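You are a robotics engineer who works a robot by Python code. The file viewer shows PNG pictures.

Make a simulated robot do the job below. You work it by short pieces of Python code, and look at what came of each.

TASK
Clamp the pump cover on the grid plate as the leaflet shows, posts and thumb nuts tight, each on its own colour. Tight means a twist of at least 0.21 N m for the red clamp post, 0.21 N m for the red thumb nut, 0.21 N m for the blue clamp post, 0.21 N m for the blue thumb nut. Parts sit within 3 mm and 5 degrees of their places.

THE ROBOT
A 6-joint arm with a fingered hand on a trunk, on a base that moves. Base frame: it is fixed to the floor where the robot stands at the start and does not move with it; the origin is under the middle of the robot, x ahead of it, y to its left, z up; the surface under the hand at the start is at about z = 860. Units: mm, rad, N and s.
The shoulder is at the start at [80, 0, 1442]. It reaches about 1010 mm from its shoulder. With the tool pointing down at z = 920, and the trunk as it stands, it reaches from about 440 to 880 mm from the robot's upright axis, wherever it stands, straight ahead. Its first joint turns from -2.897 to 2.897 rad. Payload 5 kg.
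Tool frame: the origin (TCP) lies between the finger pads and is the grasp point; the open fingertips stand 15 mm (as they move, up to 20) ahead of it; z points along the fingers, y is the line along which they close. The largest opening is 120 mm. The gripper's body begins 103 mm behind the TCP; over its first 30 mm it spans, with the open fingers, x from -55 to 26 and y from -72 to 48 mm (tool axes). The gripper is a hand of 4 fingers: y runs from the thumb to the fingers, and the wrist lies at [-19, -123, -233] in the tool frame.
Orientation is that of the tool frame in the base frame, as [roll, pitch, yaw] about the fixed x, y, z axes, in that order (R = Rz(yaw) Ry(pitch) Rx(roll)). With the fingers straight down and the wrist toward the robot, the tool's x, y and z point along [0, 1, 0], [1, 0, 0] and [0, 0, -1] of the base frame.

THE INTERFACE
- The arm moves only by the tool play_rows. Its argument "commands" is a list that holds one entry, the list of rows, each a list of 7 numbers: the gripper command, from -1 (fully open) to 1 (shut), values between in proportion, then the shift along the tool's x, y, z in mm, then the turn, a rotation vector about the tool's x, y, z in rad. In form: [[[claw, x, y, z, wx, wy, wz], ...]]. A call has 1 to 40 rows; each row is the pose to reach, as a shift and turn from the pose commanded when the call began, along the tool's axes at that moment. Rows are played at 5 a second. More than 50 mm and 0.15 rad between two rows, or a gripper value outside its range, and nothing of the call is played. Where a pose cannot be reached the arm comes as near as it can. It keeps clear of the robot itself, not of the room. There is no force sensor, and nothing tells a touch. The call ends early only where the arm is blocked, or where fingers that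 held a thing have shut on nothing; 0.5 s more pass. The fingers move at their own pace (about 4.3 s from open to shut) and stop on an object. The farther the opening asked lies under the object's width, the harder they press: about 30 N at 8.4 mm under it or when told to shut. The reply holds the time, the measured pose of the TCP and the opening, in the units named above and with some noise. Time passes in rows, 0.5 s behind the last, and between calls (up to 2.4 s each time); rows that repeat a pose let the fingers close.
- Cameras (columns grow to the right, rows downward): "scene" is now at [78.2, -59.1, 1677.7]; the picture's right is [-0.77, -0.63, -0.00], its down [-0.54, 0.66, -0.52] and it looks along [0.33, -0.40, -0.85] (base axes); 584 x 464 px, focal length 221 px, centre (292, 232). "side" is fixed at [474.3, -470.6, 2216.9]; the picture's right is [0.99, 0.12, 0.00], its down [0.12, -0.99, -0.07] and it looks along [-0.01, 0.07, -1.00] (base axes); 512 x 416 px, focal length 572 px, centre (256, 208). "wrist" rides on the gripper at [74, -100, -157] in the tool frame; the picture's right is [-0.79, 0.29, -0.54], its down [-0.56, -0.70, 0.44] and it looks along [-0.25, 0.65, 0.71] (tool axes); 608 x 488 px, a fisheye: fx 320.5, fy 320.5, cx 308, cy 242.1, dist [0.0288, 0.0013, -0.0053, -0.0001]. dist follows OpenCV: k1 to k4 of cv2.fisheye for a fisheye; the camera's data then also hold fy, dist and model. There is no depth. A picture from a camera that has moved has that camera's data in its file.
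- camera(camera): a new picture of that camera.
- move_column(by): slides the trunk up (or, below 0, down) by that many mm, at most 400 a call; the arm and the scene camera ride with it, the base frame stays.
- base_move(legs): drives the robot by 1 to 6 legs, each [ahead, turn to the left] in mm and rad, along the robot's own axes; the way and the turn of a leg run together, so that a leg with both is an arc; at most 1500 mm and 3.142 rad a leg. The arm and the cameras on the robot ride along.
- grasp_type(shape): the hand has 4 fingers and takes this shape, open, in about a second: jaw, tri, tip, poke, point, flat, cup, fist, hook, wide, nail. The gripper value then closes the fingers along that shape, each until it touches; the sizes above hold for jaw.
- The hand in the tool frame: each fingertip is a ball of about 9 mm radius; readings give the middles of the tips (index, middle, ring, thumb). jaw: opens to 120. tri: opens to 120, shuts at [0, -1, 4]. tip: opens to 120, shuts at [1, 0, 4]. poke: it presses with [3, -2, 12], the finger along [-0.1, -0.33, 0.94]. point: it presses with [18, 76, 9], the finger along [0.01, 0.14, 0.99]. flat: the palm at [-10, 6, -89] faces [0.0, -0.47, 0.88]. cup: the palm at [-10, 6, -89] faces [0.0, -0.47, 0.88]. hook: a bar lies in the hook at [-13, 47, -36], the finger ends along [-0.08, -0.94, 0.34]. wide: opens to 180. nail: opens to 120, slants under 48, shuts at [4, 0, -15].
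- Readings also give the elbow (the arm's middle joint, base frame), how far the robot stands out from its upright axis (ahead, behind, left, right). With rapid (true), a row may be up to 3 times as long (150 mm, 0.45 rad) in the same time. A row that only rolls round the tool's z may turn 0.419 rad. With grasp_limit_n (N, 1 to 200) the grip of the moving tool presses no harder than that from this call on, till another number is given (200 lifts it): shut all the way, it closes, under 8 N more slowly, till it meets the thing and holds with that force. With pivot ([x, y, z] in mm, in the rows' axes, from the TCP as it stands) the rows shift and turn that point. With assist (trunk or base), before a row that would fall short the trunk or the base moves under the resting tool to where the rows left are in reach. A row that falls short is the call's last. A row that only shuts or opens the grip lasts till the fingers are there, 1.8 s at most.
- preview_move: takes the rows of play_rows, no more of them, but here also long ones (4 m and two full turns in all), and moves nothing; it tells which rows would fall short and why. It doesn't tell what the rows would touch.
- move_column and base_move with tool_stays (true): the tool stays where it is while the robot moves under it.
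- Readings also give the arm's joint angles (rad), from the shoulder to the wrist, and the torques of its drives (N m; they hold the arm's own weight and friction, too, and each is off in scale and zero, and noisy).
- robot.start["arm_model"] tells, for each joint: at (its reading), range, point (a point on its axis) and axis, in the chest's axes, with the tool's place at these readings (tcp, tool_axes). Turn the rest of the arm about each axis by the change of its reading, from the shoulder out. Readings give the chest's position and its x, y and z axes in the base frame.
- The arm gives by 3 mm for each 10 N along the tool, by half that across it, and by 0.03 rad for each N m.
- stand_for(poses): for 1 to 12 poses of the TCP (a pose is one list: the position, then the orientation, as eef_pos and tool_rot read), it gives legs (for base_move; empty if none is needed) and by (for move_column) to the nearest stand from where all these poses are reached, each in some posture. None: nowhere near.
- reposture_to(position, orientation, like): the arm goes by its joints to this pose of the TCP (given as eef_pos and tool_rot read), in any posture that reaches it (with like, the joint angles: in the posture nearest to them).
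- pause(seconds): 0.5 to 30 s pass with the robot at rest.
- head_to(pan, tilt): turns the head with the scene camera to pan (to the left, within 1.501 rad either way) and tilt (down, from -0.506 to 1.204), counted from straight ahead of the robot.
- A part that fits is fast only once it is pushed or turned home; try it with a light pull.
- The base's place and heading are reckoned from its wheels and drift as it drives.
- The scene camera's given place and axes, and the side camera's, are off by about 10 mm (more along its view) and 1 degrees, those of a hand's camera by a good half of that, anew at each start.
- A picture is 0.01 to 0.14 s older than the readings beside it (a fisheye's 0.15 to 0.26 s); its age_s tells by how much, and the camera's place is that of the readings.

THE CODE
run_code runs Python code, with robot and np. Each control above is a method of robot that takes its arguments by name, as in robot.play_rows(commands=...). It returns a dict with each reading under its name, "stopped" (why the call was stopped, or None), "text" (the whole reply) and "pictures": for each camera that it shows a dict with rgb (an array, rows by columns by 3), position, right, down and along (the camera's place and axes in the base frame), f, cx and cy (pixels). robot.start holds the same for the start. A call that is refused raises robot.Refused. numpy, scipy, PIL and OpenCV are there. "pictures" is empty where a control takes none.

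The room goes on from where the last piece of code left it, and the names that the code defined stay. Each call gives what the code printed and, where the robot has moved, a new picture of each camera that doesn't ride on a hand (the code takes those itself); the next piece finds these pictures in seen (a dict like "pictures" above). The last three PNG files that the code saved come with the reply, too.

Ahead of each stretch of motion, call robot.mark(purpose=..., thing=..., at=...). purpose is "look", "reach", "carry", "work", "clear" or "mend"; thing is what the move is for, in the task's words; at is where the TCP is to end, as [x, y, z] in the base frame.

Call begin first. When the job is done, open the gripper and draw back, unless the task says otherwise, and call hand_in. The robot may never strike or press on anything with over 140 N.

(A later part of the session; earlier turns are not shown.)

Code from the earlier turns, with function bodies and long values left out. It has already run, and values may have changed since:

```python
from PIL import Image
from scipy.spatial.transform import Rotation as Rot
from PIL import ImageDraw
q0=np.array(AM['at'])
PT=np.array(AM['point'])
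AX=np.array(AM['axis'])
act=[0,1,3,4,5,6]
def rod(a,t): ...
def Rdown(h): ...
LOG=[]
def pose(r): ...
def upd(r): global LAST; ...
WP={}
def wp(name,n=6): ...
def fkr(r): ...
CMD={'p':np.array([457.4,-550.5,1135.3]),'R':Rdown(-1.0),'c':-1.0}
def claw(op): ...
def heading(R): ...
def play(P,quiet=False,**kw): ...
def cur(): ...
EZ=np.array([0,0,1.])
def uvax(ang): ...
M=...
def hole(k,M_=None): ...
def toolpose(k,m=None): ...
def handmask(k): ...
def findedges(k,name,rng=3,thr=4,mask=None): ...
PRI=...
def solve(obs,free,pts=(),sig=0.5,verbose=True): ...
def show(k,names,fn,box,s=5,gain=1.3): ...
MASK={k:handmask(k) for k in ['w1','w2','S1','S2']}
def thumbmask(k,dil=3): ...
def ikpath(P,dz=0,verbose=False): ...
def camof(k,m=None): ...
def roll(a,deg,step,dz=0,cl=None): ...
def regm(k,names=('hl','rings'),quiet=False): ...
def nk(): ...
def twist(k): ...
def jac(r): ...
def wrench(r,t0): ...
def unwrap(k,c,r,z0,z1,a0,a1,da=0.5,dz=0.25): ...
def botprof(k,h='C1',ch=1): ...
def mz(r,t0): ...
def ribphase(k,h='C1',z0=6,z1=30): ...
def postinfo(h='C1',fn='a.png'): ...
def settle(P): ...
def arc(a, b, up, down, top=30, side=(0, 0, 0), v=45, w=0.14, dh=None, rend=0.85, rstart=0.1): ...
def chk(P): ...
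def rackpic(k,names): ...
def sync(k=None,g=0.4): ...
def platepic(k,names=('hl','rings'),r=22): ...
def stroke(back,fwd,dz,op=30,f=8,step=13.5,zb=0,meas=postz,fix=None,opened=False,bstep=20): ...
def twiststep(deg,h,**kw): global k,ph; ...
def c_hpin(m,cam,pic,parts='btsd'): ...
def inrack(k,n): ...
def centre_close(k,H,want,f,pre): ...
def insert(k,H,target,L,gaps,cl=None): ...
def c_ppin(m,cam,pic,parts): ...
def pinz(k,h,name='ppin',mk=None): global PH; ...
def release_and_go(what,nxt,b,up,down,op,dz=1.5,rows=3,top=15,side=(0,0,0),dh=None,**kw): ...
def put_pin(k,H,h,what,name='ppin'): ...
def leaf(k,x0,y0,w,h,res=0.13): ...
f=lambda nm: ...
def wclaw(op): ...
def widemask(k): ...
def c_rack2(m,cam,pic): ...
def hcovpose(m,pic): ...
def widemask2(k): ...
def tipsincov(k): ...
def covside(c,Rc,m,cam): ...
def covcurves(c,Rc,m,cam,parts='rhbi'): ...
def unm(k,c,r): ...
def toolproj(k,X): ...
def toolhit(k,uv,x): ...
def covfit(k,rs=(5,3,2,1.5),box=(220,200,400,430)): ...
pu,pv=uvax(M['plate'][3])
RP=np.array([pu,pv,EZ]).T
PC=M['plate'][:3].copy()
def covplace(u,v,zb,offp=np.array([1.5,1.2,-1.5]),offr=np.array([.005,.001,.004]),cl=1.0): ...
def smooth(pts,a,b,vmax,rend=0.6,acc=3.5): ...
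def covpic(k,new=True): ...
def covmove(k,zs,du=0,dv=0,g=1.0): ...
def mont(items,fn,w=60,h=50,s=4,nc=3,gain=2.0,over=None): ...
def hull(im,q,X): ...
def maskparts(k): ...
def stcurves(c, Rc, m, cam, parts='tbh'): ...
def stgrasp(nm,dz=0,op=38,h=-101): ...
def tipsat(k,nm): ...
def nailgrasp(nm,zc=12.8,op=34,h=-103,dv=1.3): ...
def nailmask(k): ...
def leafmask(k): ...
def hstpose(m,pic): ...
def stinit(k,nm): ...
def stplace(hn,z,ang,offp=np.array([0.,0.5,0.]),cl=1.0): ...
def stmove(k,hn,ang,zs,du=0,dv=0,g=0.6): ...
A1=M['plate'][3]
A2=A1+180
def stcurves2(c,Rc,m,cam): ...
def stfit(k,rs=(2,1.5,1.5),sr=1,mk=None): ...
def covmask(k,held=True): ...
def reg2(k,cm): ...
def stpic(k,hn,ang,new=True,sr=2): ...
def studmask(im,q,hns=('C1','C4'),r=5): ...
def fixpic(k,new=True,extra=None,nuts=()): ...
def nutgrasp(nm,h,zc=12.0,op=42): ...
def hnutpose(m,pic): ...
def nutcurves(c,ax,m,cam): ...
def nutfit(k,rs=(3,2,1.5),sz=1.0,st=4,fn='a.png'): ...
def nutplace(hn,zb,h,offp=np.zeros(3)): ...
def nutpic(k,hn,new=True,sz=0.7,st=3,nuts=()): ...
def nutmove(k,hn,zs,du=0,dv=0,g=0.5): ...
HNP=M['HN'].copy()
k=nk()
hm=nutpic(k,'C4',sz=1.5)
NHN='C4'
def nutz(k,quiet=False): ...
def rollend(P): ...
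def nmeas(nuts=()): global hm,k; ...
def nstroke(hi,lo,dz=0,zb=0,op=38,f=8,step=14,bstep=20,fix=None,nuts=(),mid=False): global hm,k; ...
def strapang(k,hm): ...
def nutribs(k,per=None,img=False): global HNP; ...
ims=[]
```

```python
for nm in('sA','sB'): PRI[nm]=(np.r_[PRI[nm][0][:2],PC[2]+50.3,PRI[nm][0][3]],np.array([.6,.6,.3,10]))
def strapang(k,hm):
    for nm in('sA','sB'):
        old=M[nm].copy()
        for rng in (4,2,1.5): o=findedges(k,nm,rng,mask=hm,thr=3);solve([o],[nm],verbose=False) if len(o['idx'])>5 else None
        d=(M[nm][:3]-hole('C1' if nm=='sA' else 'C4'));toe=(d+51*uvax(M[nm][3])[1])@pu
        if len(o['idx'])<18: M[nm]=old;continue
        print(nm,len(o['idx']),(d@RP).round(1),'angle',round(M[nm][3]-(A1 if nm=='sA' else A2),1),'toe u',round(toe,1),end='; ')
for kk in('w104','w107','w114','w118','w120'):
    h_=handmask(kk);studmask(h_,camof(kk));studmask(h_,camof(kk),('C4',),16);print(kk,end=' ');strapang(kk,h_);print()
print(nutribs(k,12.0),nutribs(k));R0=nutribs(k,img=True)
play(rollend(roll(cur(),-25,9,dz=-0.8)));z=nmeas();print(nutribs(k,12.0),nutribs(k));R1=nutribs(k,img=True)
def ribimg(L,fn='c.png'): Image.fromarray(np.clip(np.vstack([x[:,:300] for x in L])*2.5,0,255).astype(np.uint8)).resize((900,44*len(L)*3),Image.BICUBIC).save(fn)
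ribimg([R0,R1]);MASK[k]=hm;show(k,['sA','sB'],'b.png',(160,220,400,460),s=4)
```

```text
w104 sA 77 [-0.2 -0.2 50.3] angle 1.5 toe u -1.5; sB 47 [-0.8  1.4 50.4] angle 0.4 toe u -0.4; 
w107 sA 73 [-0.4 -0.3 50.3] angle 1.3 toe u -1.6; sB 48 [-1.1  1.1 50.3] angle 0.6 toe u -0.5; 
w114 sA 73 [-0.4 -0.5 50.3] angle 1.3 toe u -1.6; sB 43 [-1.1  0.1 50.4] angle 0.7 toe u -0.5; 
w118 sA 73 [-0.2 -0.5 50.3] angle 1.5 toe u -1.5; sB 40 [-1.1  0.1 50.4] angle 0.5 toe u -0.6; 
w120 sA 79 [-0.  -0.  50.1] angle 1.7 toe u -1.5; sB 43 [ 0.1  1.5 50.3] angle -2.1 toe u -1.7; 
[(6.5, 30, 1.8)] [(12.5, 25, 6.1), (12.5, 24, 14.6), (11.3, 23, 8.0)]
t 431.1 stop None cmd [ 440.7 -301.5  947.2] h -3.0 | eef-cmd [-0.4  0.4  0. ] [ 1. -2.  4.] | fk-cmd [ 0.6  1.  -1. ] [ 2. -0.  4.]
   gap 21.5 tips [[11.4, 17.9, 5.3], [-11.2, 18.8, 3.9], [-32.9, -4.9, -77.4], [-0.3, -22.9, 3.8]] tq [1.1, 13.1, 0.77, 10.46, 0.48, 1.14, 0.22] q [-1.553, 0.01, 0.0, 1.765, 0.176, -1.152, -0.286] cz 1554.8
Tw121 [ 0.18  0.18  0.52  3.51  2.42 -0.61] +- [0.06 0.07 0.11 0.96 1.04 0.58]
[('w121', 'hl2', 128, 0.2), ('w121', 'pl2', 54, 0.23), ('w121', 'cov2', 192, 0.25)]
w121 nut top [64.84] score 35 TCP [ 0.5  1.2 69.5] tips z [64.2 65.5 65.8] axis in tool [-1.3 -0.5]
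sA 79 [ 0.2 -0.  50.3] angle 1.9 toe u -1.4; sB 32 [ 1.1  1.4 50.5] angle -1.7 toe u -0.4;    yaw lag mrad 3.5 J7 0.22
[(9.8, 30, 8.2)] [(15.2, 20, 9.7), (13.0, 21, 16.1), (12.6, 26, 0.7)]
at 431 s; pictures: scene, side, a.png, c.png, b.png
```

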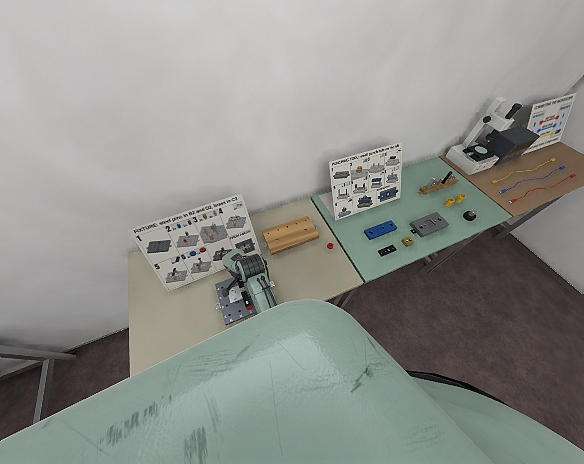

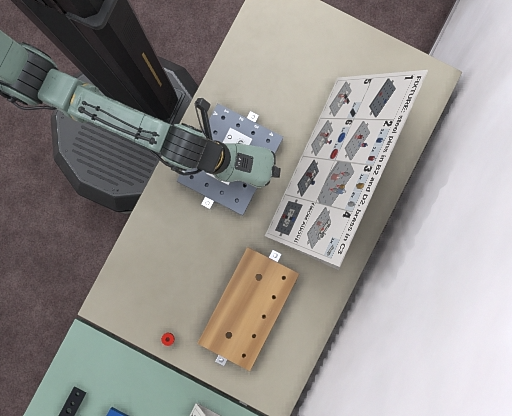

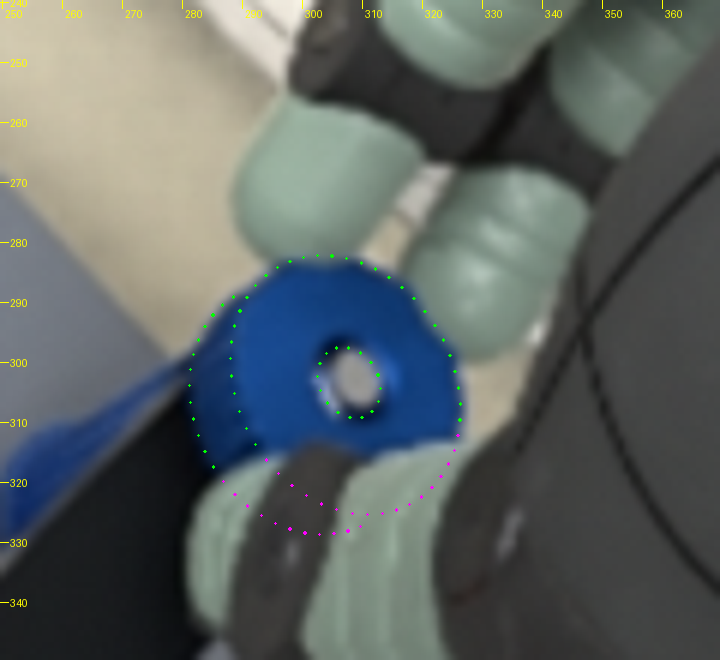

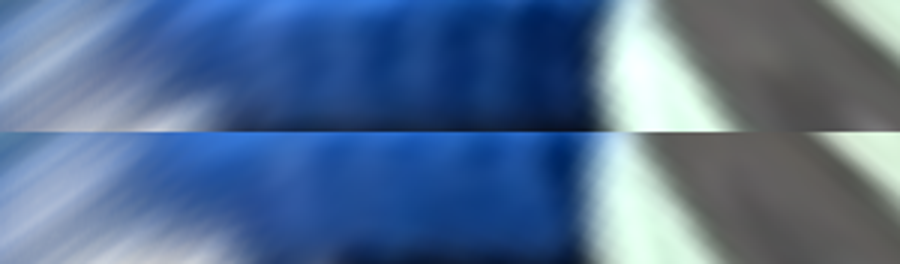

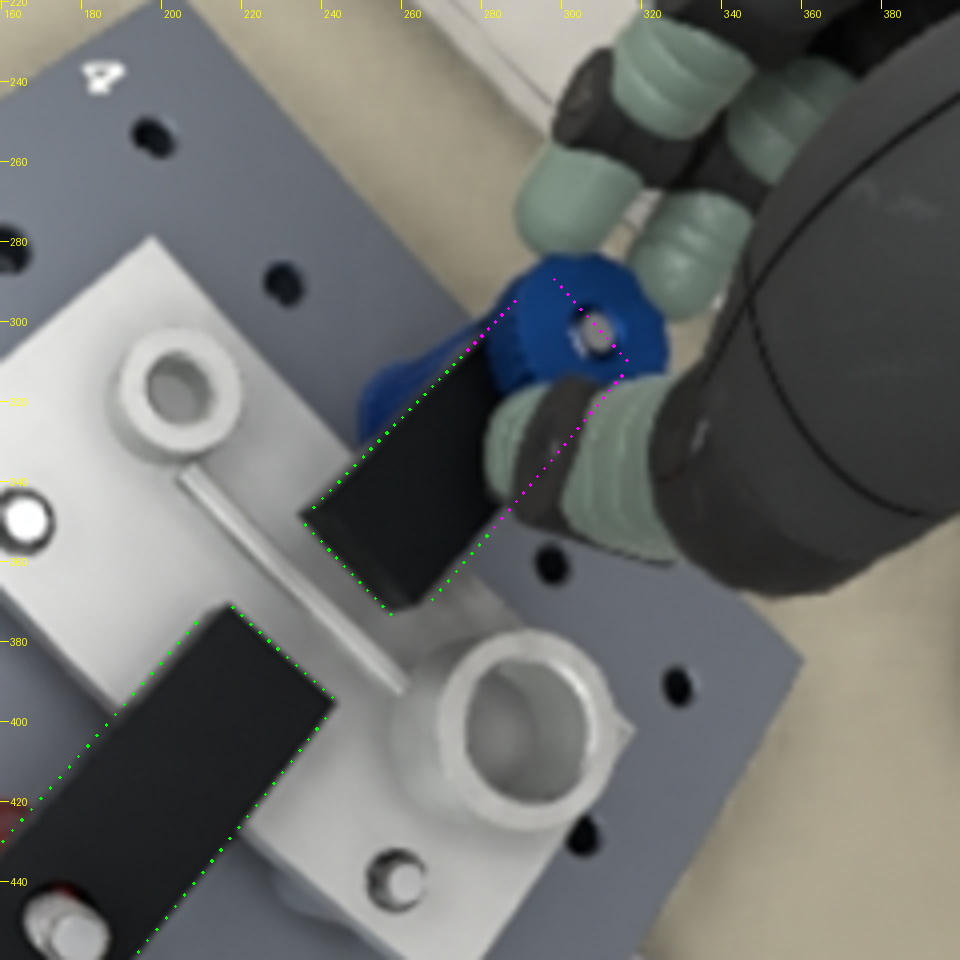

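```python
z=nstroke(80,45,dz=-0.5,zb=-0.8,step=9,mid=True);R2=nutribs(k,img=True);R1=nutribs('w%d'%(int(k[1:])-1),img=True);ribimg([R1,R2])
MASK[k]=hm;show(k,['sA','sB'],'b.png',(160,180,400,420),s=4)
```

```text
Tw122 [-0.6   0.04  0.46 -0.87  2.9   0.39] +- [0.06 0.08 0.13 0.87 1.11 0.69]
[('w122', 'hl2', 97, 0.18), ('w122', 'pl2', 50, 0.36), ('w122', 'cov2', 194, 0.22)]
w122 nut top [65.39] score 42 TCP [-1.   0.6 67.3] tips z [62.4 62.5 63.5] axis in tool [-1.1 -0.4]
sA 74 [-0.7 -0.4 50.1] angle 1.1 toe u -1.7; sB 46 [-0.5  1.3 50.3] angle -1.8 toe u -2.1;    yaw lag mrad -4.7 J7 0.2
t 437.0 stop None cmd [ 440.7 -301.5  945.9] h 45.0 | eef-cmd [ 0.1 -0.7 -0.9] [3. 2. 6.] | fk-cmd [-0.5  0.8 -2.3] [5. 3. 5.]
   gap 21.5 tips [[11.9, 18.1, 5.5], [-12.4, 19.3, 4.4], [-33.3, -5.1, -77.5], [-2.6, -22.3, 2.7]] tq [1.42, 18.39, 0.48, 10.49, 1.47, 0.35, 0.34] q [-1.405, 0.209, 0.0, 1.51, 0.613, -1.506, -1.225] cz 1554.7
Tw123 [-0.39  0.31  0.5  -0.83  2.63 26.75] +- [0.06 0.06 0.11 0.82 0.94 0.55]
[('w123', 'hl2', 120, 0.24), ('w123', 'pl2', 70, 0.19), ('w123', 'cov2', 191, 0.25)]
w123 nut top [65.11] score 44 TCP [-0.4  0.7 67.1] tips z [61.6 62.6 64.4] axis in tool [-0.8 -0.2]
sA 80 [-0.3  0.  50.2] angle 1.4 toe u -1.6; sB 47 [-0.   1.4 50.4] angle -2.8 toe u -2.5;    yaw lag mrad 4.7 J7 0.34
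at 437 s; pictures: scene, side, a.png, c.png, b.png
```

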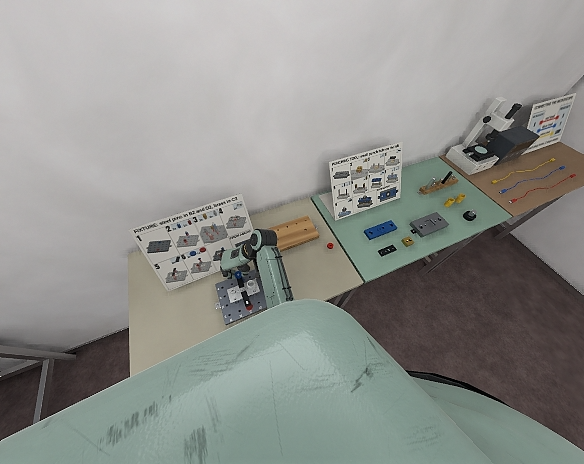

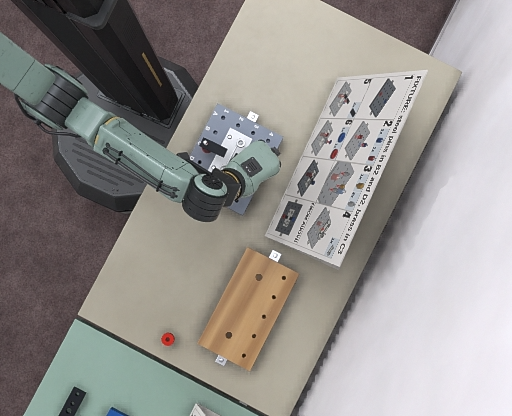

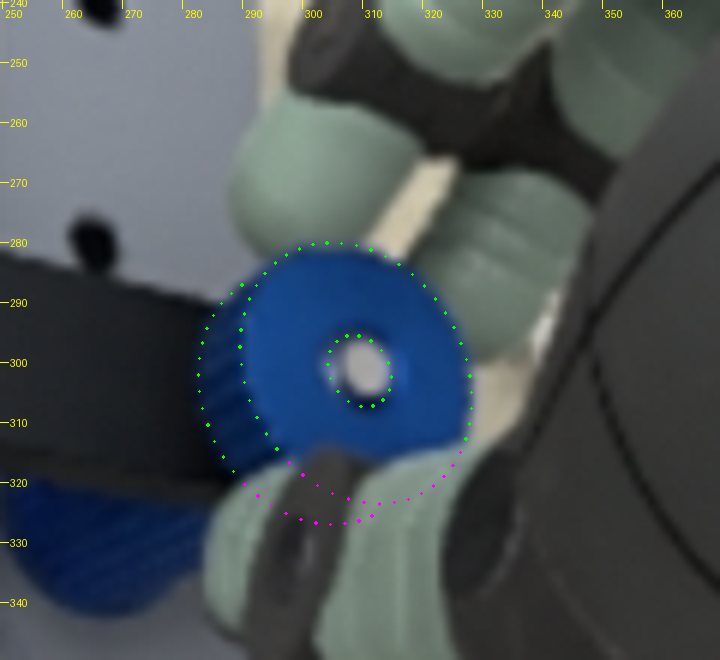

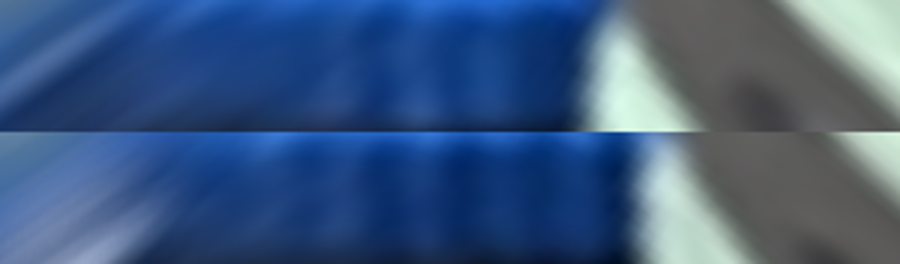

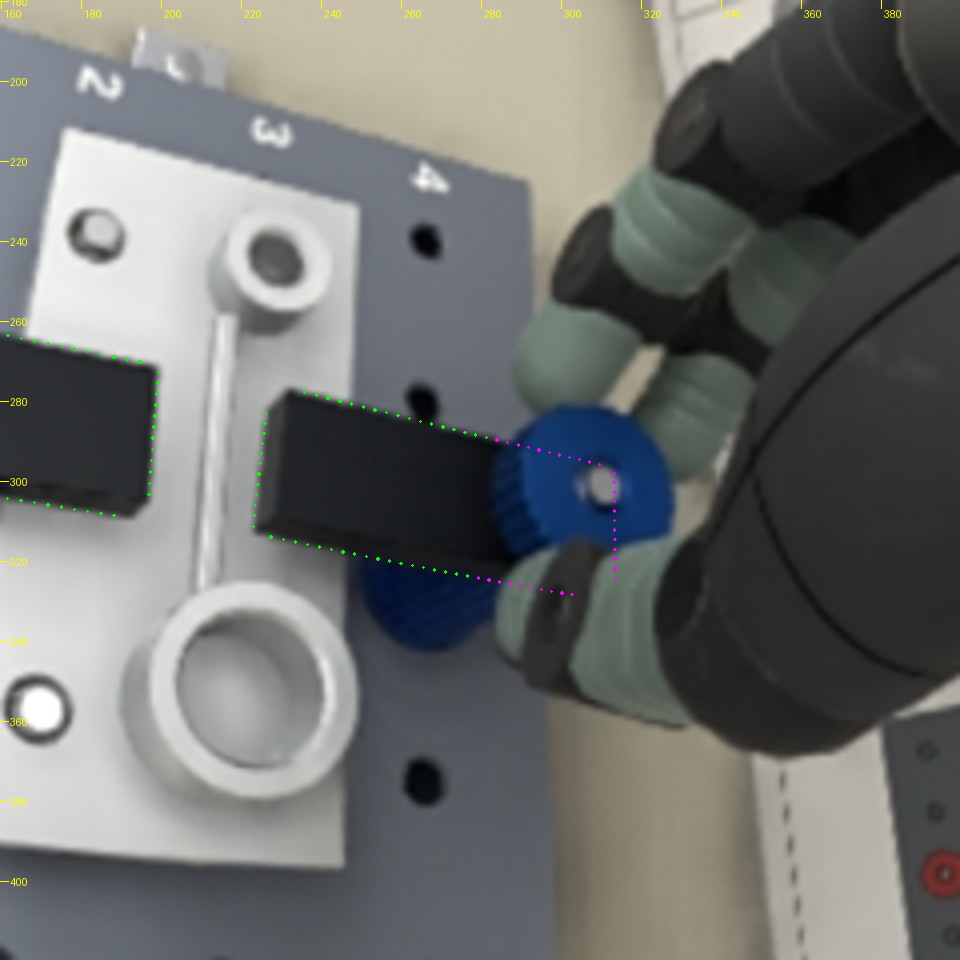

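```python
a=cur();play([a]+rollend(roll(a,-16,7)),grasp_limit_n=200);z=nmeas();R3=nutribs(k,img=True);ribimg([R2,R3]);print(nutribs(k))
MASK[k]=hm;show(k,['sA','sB'],'b.png',(160,200,400,440),s=4)
```

```text
t 438.4 stop None cmd [ 440.7 -301.5  945.9] h 29.0 | eef-cmd [ 0.2  0.  -1.5] [6. 0. 6.] | fk-cmd [ 0.1  0.1 -2.5] [7. 2. 7.]
   gap 18.1 tips [[12.9, 16.4, 4.1], [-11.0, 17.9, 4.4], [-32.7, -5.4, -78.4], [-2.7, -21.3, 3.1]] tq [0.64, 16.26, 0.86, 10.81, 1.13, 1.04, 0.37] q [-1.426, 0.129, 0.0, 1.614, 0.531, -1.367, -0.962] cz 1554.7
Tw124 [-0.29  0.01  0.66  1.7   2.31  8.66] +- [0.06 0.06 0.11 0.86 0.93 0.53]
[('w124', 'hl2', 143, 0.22), ('w124', 'pl2', 65, 0.25), ('w124', 'cov2', 198, 0.26)]
w124 nut top [65.05] score 41 TCP [-0.1  0.3 66.8] tips z [62.8 62.3 63.7] axis in tool [-0.3 -0. ]
sA 80 [-0.1 -0.1 50.2] angle 1.5 toe u -1.4; sB 45 [ 0.1  1.4 50.5] angle -2.9 toe u -2.5;    yaw lag mrad 7.0 J7 0.37
[(9.2, 29, 10.1), (9.2, 28, 4.6), (8.6, 30, 3.3)]
at 438 s; pictures: scene, side, a.png, c.png, b.png
```

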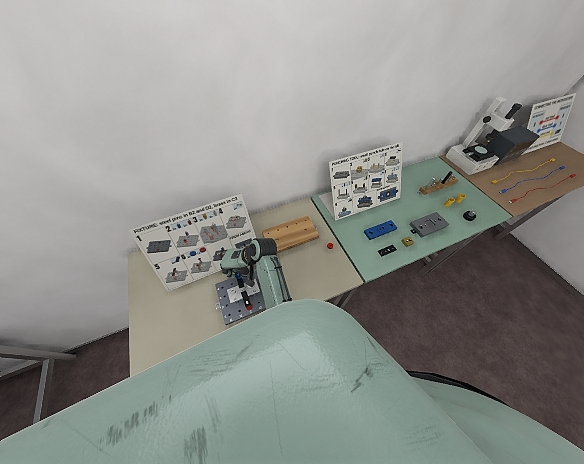

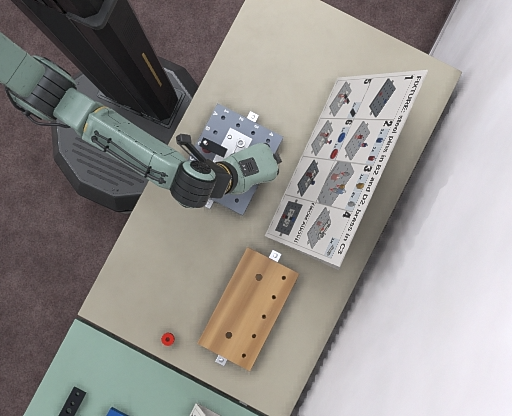

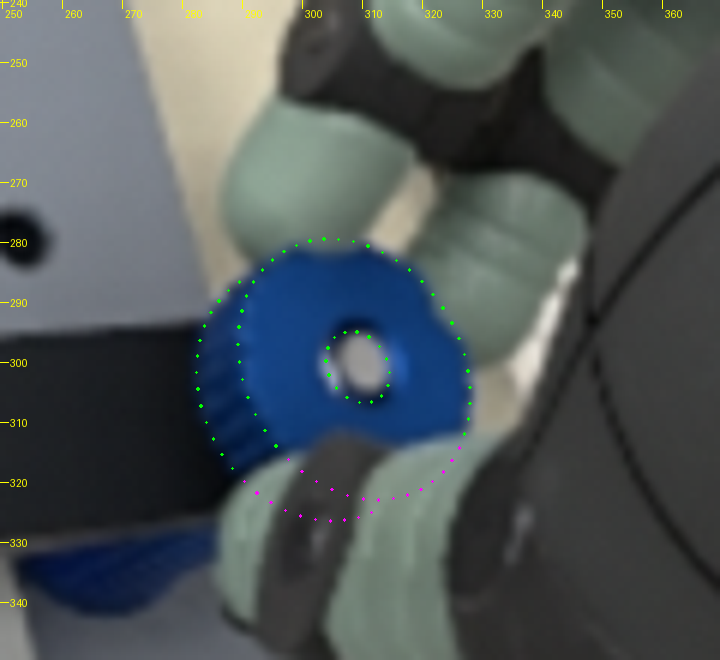

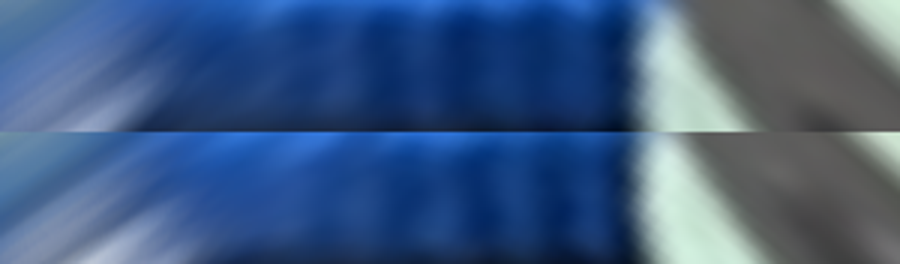

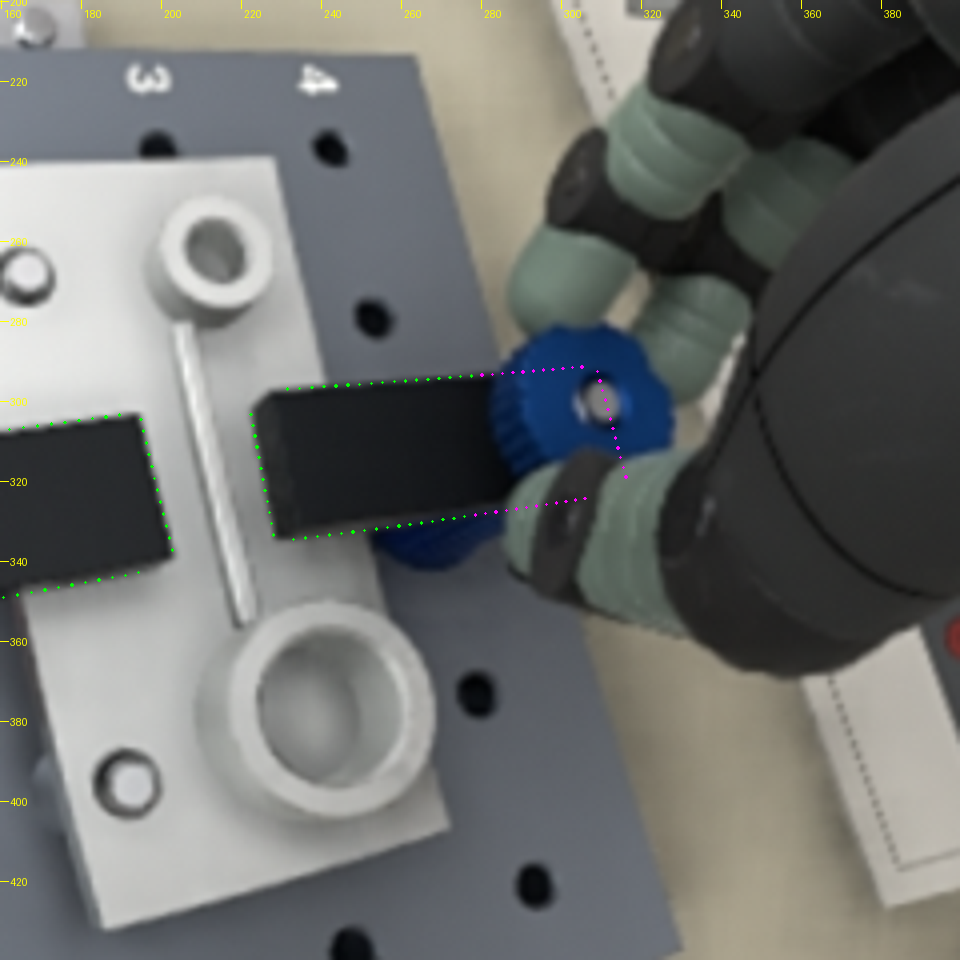

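```python
a=cur();play(rollend(roll(a,-22,7,dz=0.2)));z=nmeas();R4=nutribs(k,img=True);ribimg([R2,R3,R4]);print(nutribs(k))
MASK[k]=hm;show(k,['sA','sB'],'b.png',(160,200,400,440),s=4)
```

```text
t 440.1 stop None cmd [ 440.7 -301.5  946.1] h 7.0 | eef-cmd [-0.2  2.5 -1. ] [ 5. -3. 13.] | fk-cmd [-0.3  3.5 -1.7] [ 6. -3. 13.]
   gap 17.9 tips [[11.8, 15.7, 5.3], [-12.0, 17.4, 3.6], [-32.7, -5.4, -78.4], [3.0, -20.3, 3.3]] tq [4.24, 16.69, 0.54, 11.5, -0.23, 2.26, 0.29] q [-1.501, 0.035, 0.0, 1.728, 0.323, -1.196, -0.531] cz 1555.3
Tw125 [-0.24 -0.17 -0.31  3.25  0.08 -0.03] +- [0.06 0.07 0.1  0.94 0.98 0.56]
[('w125', 'hl2', 143, 0.21), ('w125', 'pl2', 56, 0.32), ('w125', 'cov2', 190, 0.22)]
w125 nut top [64.87] score 26 TCP [-0.5  2.9 66.7] tips z [61.6 63.  63.4] axis in tool [-2.9  0.1]
sA 79 [ 0.4  0.1 50. ] angle 1.9 toe u -1.3; sB 38 [-0.4  1.5 50.4] angle -2.3 toe u -2.5;    yaw lag mrad 13.1 J7 0.29
[(27.1, 22, 0.1), (26.6, 21, 10.3), (26.2, 20, 3.4)]
at 440 s; pictures: scene, side, a.png, c.png, b.png
```

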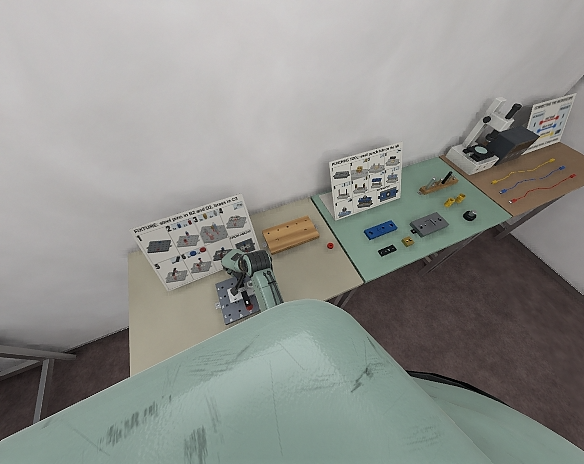

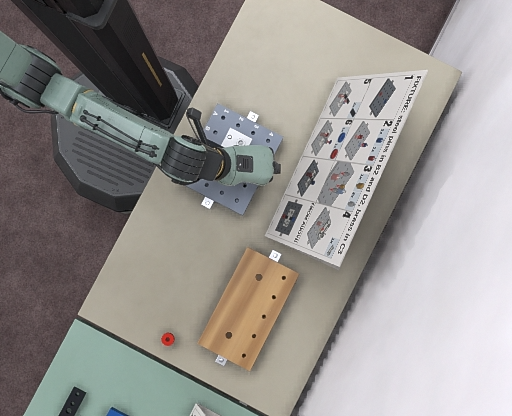

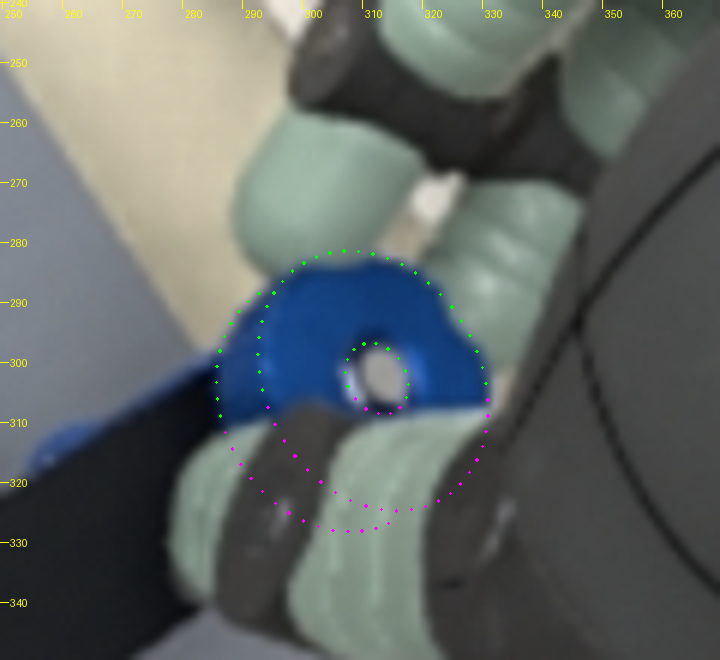

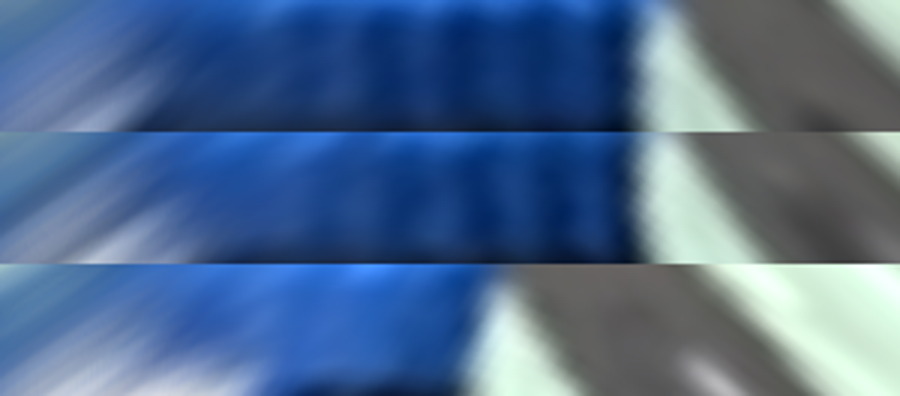

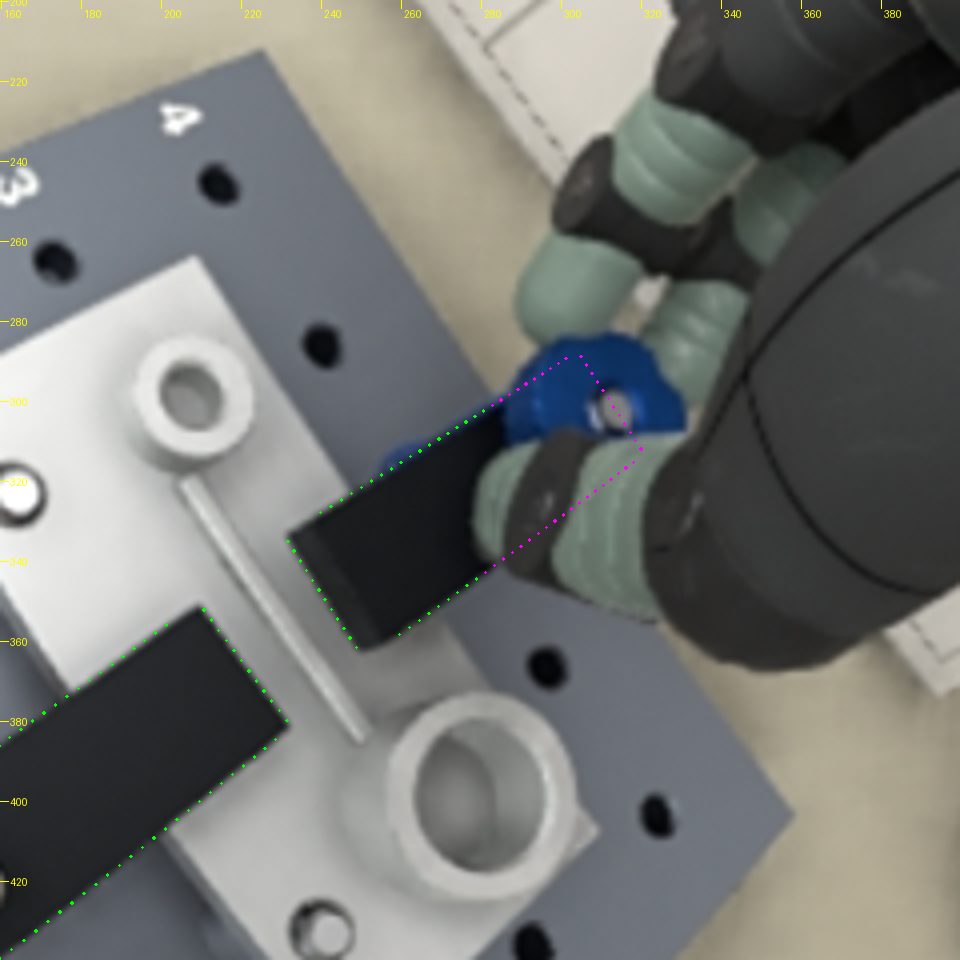

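```python
# gravity model by regression over all logged poses
AM=robot.start['arm_model']
def gfeat(q):
    R=np.eye(3);t=np.zeros(3);P=[];A=[];Rs=[]
    for i in act:
        a=AX[i]/np.linalg.norm(AX[i]);P.append(R@PT[i]+t);A.append(R@a);Ri=rod(a,q[i]-q0[i]);t=t+R@(PT[i]-Ri@PT[i]);R=R@Ri;Rs.append(R)
    F=np.zeros((6,24))
    for j in range(6):
        for l in range(j,6): F[j,3*l:3*l+3]=np.cross(EZ,A[j])@Rs[l]
        F[j,18+j]=1
    return F
RS=[r for r in LOG if 'joint torques' in r];X=np.array([gfeat(np.array(r['joint angles'])) for r in RS]);Y=np.array([np.array(r['joint torques'])[act] for r in RS])
sg=np.array([.4,.6,.4,.1,.1,.05]);Wt=np.ones(Y.shape)/sg;sc=np.ones(6)
for it in range(15):
    A_=(X*sc[None,:,None]*Wt[...,None]).reshape(-1,24);GP=np.linalg.solve(A_.T@A_+1e-4*np.eye(24),A_.T@(Y*Wt).ravel());Z=X@GP
    for j in(2,3,4): sc[j]=(Z[:,j]*Y[:,j]*Wt[:,j]**2).sum()/(Z[:,j]**2*Wt[:,j]**2).sum()
    E=Y-Z*sc;sg=1.48*np.median(np.abs(E),0);Wt=1/sg/np.sqrt(1+((E/sg)**2).mean(1,keepdims=True)**2/4)
print(len(RS),sg,sc)
def wrench(r,c=(0,0,4)):
    e=np.array(r['joint torques'])[act]-gfeat(np.array(r['joint angles']))@GP*sc;J=jac(r).T;c=np.array(c)/1000
    A=np.c_[np.array([J[:,:3]@f+J[:,3:]@np.cross(c,f) for f in np.eye(3)]).T,J[:,3:]]/sg[:,None]
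    Pm=np.diag([0,0,0,1/.08**2,1/.08**2,0]);C=np.linalg.inv(A.T@A+Pm);return (C@A.T@(e/sg)).round(2),round(float(np.sqrt(C[5,5])),2)
for kk,c in(('w119',(0,0,4)),('w120',(0,0,4)),('w121',(-1,0,4)),('w122',(-1,0,4)),('w123',(-.8,0,4)),('w124',(-.3,0,4)),('w125',(-2.9,0,4))): print(kk,wrench(WP[kk]['r'],c),round(twist(kk),1))
for r in RS:
    w_=wrench(r)[0]
    if abs(w_[5])>0.2 and r['t']<400: print(r['t'],w_,r['fingertips'][3],r['finger_gap'])
```

```text
129 [0.443 0.871 0.51  0.174 0.15  0.068] [1.    1.    0.994 1.01  1.092 1.   ]
w119 (array([ 0.58, -0.05, -6.68,  0.01, -0.02,  0.06]), 0.1) 2.9
w120 (array([-1.41,  2.29,  0.19,  0.  , -0.01, -0.02]), 0.09) -3.2
w121 (array([ 0.21,  0.62,  1.76, -0.  ,  0.01, -0.01]), 0.1) 3.5
w122 (array([-0.38,  0.59,  0.33,  0.01,  0.  , -0.02]), 0.09) -4.7
w123 (array([ 0.06, -0.  , -1.33, -0.01,  0.01,  0.12]), 0.09) 4.7
w124 (array([-0.54,  1.91,  1.06,  0.01, -0.01,  0.2 ]), 0.09) 7.0
w125 (array([-5.48,  1.96,  0.41, -0.01,  0.03,  0.35]), 0.1) 13.1
116.0 [-5.92 -2.1  -0.34  0.01 -0.02  0.22] [-0.4, -21.0, 3.8] 13.0
136.8 [-0.65  0.2  -0.13 -0.   -0.    0.22] [-1.6, -19.7, 4.1] 13.9
143.6 [-4.29  4.18 -1.19 -0.01  0.01  0.25] [-7.5, -17.9, 2.9] 14.0
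144.8 [-0.27  3.83 -0.54 -0.   -0.02  0.25] [-0.8, -19.0, 2.3] 15.2
150.0 [ 3.84  5.33  1.82 -0.01 -0.01  0.25] [-2.5, -17.9, 3.4] 11.3
150.9 [ 3.82 -1.14 -0.04  0.   -0.    0.25] [-2.5, -17.9, 2.5] 11.0
151.8 [4.37 4.42 2.74 0.02 0.   0.31] [-5.2, -17.8, 2.8] 11.6
229.9 [-5.9  -2.24 -2.45  0.01  0.    0.32] [-5.1, -18.7, 3.3] 12.5
231.2 [-2.36  0.5  -1.23 -0.02 -0.    0.42] [-3.7, -18.7, 1.6] 13.0
232.0 [-8.65  2.04 -2.22  0.03 -0.    0.71] [-5.7, -17.3, 1.9] 13.2
233.0 [-10.87  -7.44  -3.01   0.01  -0.     0.27] [16.3, -3.2, -1.8] 7.1
at 440 s; pictures: none, as the robot has not moved
```

```python
def hold(n,c):
    W_=[wrench(LAST,c)[0]]
    for i in range(n):
        r=upd(robot.pause(seconds=0.5));LOG[-1]['cmd']=dict(CMD);W_.append(wrench(r,c)[0]);print(r['joint torques'],np.array(r['fingertips'])[[0,1,3]].tolist(),W_[-1])
    print('mean',np.mean(W_,0).round(2))
hold(3,(-2.9,0,4))
for r in LOG:
    if 135<r['t']<153 or 228<r['t']<234:
        R1=fkr(r)[1];R2=pose(r)[1];c=r['cmd'];d=c['R'].T@((fkr(r)[0]+pose(r)[0])/2-c['p'])
        print(r['t'],round(heading(c['R'])),wrench(r)[0][[0,1,5]],'lag',round(500*(Rot.from_matrix(R1@c['R'].T).as_rotvec()[2]+Rot.from_matrix(R2@c['R'].T).as_rotvec()[2]),1),d.round(1),np.array(r['fingertips'])[[0,1,3],:2].tolist())
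```

```text
[3.81, 16.27, 0.53, 12.03, -0.66, 2.48, 0.26] [[11.8, 15.7, 5.3], [-14.2, 17.4, 4.2], [1.9, -20.7, 2.4]] [-6.28  2.46  0.79 -0.   -0.01  0.37]
[4.08, 16.46, 0.81, 11.66, -0.65, 2.38, 0.19] [[11.8, 15.7, 5.3], [-12.7, 18.4, 3.9], [1.9, -20.7, 2.4]] [-6.45  2.26  1.11 -0.    0.    0.3 ]
[3.59, 15.59, 0.66, 12.07, -0.58, 2.24, 0.16] [[11.4, 15.8, 4.1], [-11.7, 18.3, 3.7], [1.9, -20.7, 2.4]] [-5.74  1.55  0.34 -0.01 -0.01  0.23]
mean [-5.99  2.06  0.66 -0.    0.    0.31]
136.8 -110 [-0.65  0.2   0.22] lag 1.0 [-1.7 -1.1 -1.1] [[12.5, 16.7], [-11.9, 14.9], [-1.6, -19.7]]
141.1 40 [ 0.2  -0.16 -0.  ] lag 3.1 [ 2.3  0.2 -1.1] [[11.3, 24.8], [-10.9, 25.2], [-0.1, -27.4]]
143.6 2 [-4.29  4.18  0.25] lag 9.4 [ 4.1 -0.5  0.3] [[11.8, 11.2], [-11.7, 17.9], [-7.5, -17.9]]
144.8 -18 [-0.27  3.83  0.25] lag 6.1 [ 0.1 -0.6 -0.2] [[12.2, 15.3], [-12.3, 14.7], [-0.8, -19.0]]
146.5 -18 [-0.03  0.45 -0.02] lag 0.7 [-0.   0.5 -1.5] [[11.9, 29.6], [-11.3, 29.5], [-0.4, -30.6]]
148.9 -28 [-0.18  1.74  0.14] lag 2.8 [ 0.6  0.2 -0.5] [[11.9, 13.0], [-10.6, 15.2], [-3.2, -18.7]]
150.0 -36 [3.84 5.33 0.25] lag 2.7 [-2.1 -0.9 -0.8] [[13.8, 14.3], [-12.8, 14.4], [-2.5, -17.9]]
150.9 -44 [ 3.82 -1.14  0.25] lag 2.9 [-2.7  0.4 -1. ] [[11.8, 15.1], [-8.6, 14.7], [-2.5, -17.9]]
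151.8 -52 [4.37 4.42 0.31] lag 10.0 [-0.8 -0.2  0.1] [[12.1, 14.7], [-12.7, 13.0], [-5.2, -17.8]]
228.1 -16 [-1.69 -0.85  0.05] lag 3.5 [-0.  -0.1 -1.3] [[11.1, 15.2], [-12.8, 15.9], [-0.3, -20.0]]
229.9 -54 [-5.9  -2.24  0.32] lag 9.2 [0.7 0.4 0.4] [[10.7, 11.9], [-8.8, 17.2], [-5.1, -18.7]]
231.2 -62 [-2.36  0.5   0.42] lag 11.3 [ 0.2 -1.   0.3] [[12.2, 12.8], [-12.5, 14.7], [-3.7, -18.7]]
232.0 -76 [-8.65  2.04  0.71] lag 21.4 [ 2.7 -1.1  0.3] [[12.9, 11.6], [-13.4, 16.8], [-5.7, -17.3]]
233.0 -84 [-10.87  -7.44   0.27] lag 2.0 [ 3.1  3.4 -1. ] [[10.0, 8.8], [-11.3, 13.0], [16.3, -3.2]]
at 442 s; pictures: scene, side
```

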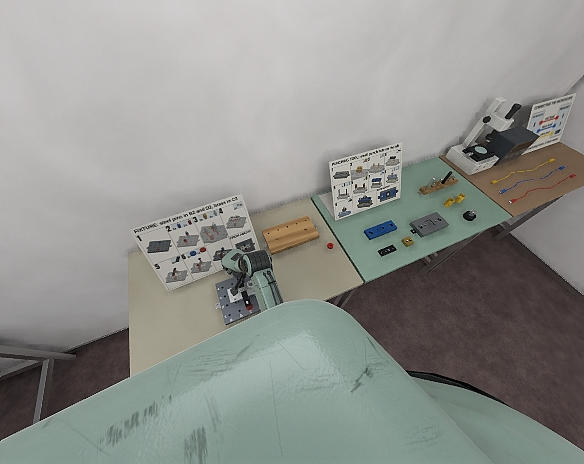

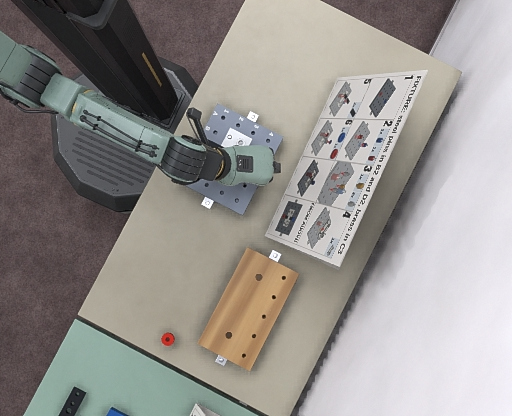

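```python
p,R,c=cur();a=(p+[0,0,0.3],R,claw(38));P=[a]+roll(a,66,18)
tx=Rdown(73)[:,0];g=(p+[0.6,-0.5,-1.3]-1.2*tx,Rdown(73),claw(34));P+=[g,(g[0],g[1],1.0)]
P+=rollend(roll(P[-1],-26,6.5));print(min(ikpath(P)))
play(P,grasp_limit_n=200);z=nmeas()
def axt(k): t,Ra=toolpose(k);return np.r_[(Ra.T@(hole(NHN)+[0,0,62]-t))[:2],4]
print(wrench(LAST,axt(k)));R5=nutribs(k,img=True);ribimg([R3,R5])
```

```text
0.27
t 447.1 stop None cmd [ 442.4 -302.4  944.8] h 47.0 | eef-cmd [ 0.2 -0.1 -0.9] [ 3. -6.  9.] | fk-cmd [ 0.2 -0.7 -0.5] [ 4. -7.  8.]
   gap 17.5 tips [[11.4, 16.7, 4.2], [-10.1, 16.7, 3.1], [-33.8, -4.6, -76.5], [-5.5, -20.6, 3.1]] tq [1.71, 18.53, 0.51, 10.72, 1.24, 0.85, 0.3] q [-1.401, 0.223, 0.0, 1.487, 0.625, -1.515, -1.269] cz 1556.2
Tw126 [-0.65  0.81 -0.5   0.26  3.72  0.84] +- [0.06 0.06 0.11 0.81 0.94 0.55]
[('w126', 'hl2', 117, 0.25), ('w126', 'pl2', 70, 0.24), ('w126', 'cov2', 194, 0.21)]
w126 nut top [65.02] score 47 TCP [ 1.2 -0.1 65.6] tips z [61.5 62.5 62.4] axis in tool [ 1.  -0.7]
sA 75 [-0.3  0.  50.3] angle 1.4 toe u -1.5; sB 49 [-0.1  1.3 50.4] angle -3.4 toe u -3.1;    yaw lag mrad 8.9 J7 0.3
(array([-1.81,  0.46,  0.1 , -0.01, -0.  ,  0.2 ]), 0.09)
at 447 s; pictures: scene, side, a.png, c.png
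```

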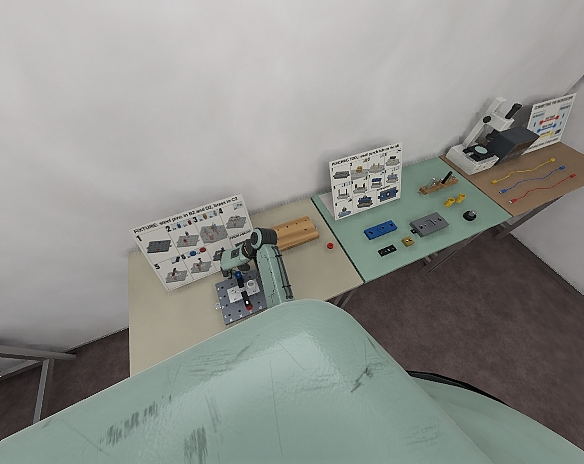

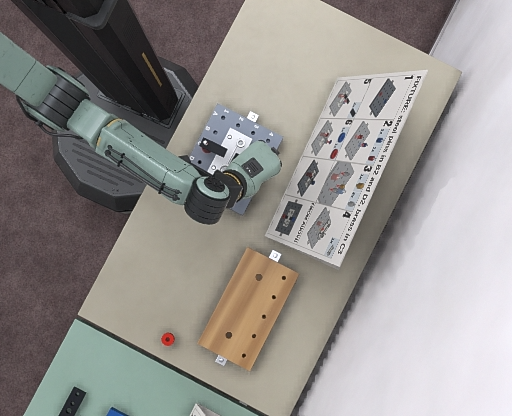

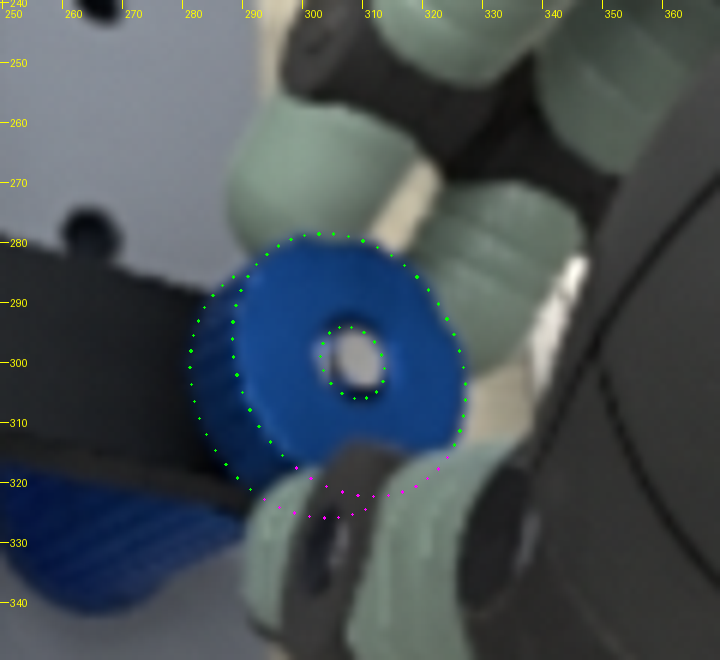

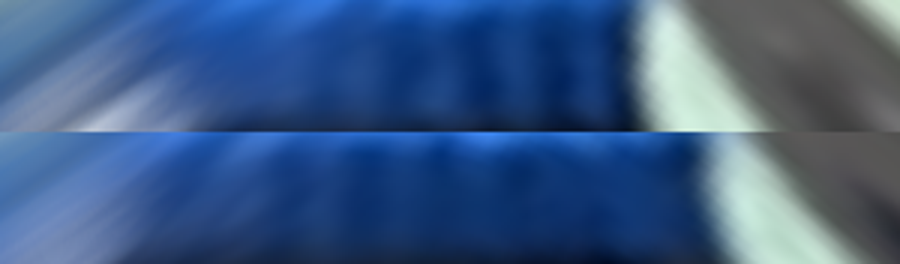

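```python
from scipy.ndimage import gaussian_filter1d as gf
def ribprof(k,lo=-46,hi=8):
    nutribs(k,img=True);q=camof(k);c,ax=hnutpose(M,q);d=q['position']-c;a0=np.degrees(np.arctan2(d[1],d[0]))%360
    a=np.arange(round(a0)+lo,round(a0)+hi,0.5);u=np.log(unwrap(k,c,14.8,-7.5,-1.5,a[0],a[-1]+.25).sum(2)).mean(0);return a,gf(u,2)-gf(u,12,mode='nearest')
def ribshift(p1,p2):
    out=[]
    for s in np.arange(-9,3.1,0.5):
        a=p1[0]+s;ok=(a>=p2[0][4])&(a<=p2[0][-5]);x=p1[1][ok];y=np.interp(a[ok],*p2);out.append((round(float(x@y/np.sqrt((x@x)*(y@y))),2),float(s)))
    return max(out)
def ribplot(L,fn='c.png'):
    im=Image.new('RGB',(1000,90*len(L)+20),'white');d=ImageDraw.Draw(im);a0=min(p[0][0] for p in L);a1=max(p[0][-1] for p in L);X=lambda a:(a-a0)/(a1-a0)*980+10
    for a in np.arange(np.ceil(a0/6)*6,a1,6): d.line([X(a),0,X(a),90*len(L)],fill=(210,210,210));d.text((X(a)-8,90*len(L)+4),str(int(a)),fill='black')
    for i,p in enumerate(L): d.line([(X(a),45+90*i-500*v) for a,v in zip(*p)],fill=(200,0,0),width=2)
    im.save(fn)
def tstep(deg,shift=(0,0,0),nuts=(),n=0):
    global k,hm
    a=cur();P=roll(a,-deg,6);P=[(x[0]+np.array(shift)*(i+1)/len(P),x[1],x[2]) for i,x in enumerate(P)];play(rollend(P),quiet=True)
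    k=nk();wp(k,14);hm=fixpic(k,False,None,(NHN,)+tuple(nuts));nutz(k);strapang(k,hm);PR.append(ribprof(k))
    print('\n  h',round(heading(CMD['R'])),'ribs',ribshift(PR[-2],PR[-1]),'wrench',wrench(LAST,axt(k))[0][[0,1,2,5]],'lag',round(twist(k),1),np.array(LAST['fingertips'])[[0,1,3]].tolist());ribplot(PR[-5:])
k=nk();wp(k,14);hm=fixpic(k,False,None,(NHN,));nutz(k);strapang(k,hm);PR=[ribprof('w123'),ribprof('w124'),ribprof(k)];print()
tstep(7)
```

```text
Tw127 [-0.65  0.81 -0.53  0.28  3.88  0.82] +- [0.06 0.06 0.11 0.81 0.95 0.56]
[('w127', 'hl2', 115, 0.24), ('w127', 'pl2', 70, 0.26), ('w127', 'cov2', 195, 0.22)]
w127 nut top [65.01] score 47 TCP [ 1.2 -0.1 65.6] tips z [61.4 62.5 62.4] axis in tool [ 1.  -0.7]
sA 75 [-0.2  0.  50.3] angle 1.4 toe u -1.5; sB 48 [-0.   1.3 50.4] angle -3.4 toe u -3.1; 
Tw128 [ 0.13  1.16 -0.37  1.43  5.71  4.83] +- [0.06 0.06 0.1  0.81 0.9  0.55]
[('w128', 'hl2', 118, 0.25), ('w128', 'pl2', 74, 0.19), ('w128', 'cov2', 192, 0.23)]
w128 nut top [64.91] score 48 TCP [ 4.2 -4.  65.1] tips z [60.3 63.3 62.5] axis in tool [ 5.7 -0.6]
sA 76 [-0.2 -0.  50.2] angle 1.5 toe u -1.5; sB 48 [-0.1  1.2 50.5] angle -3.1 toe u -2.9; 
  h 40 ribs (0.28, -0.5) wrench [ 7.82 -0.27 -1.5   0.08] lag 4.8 [[11.7, 20.1, 4.8], [-12.1, 8.9, 1.8], [-1.5, -18.5, 2.6]]
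at 448 s; pictures: scene, side, a.png, c.png
```

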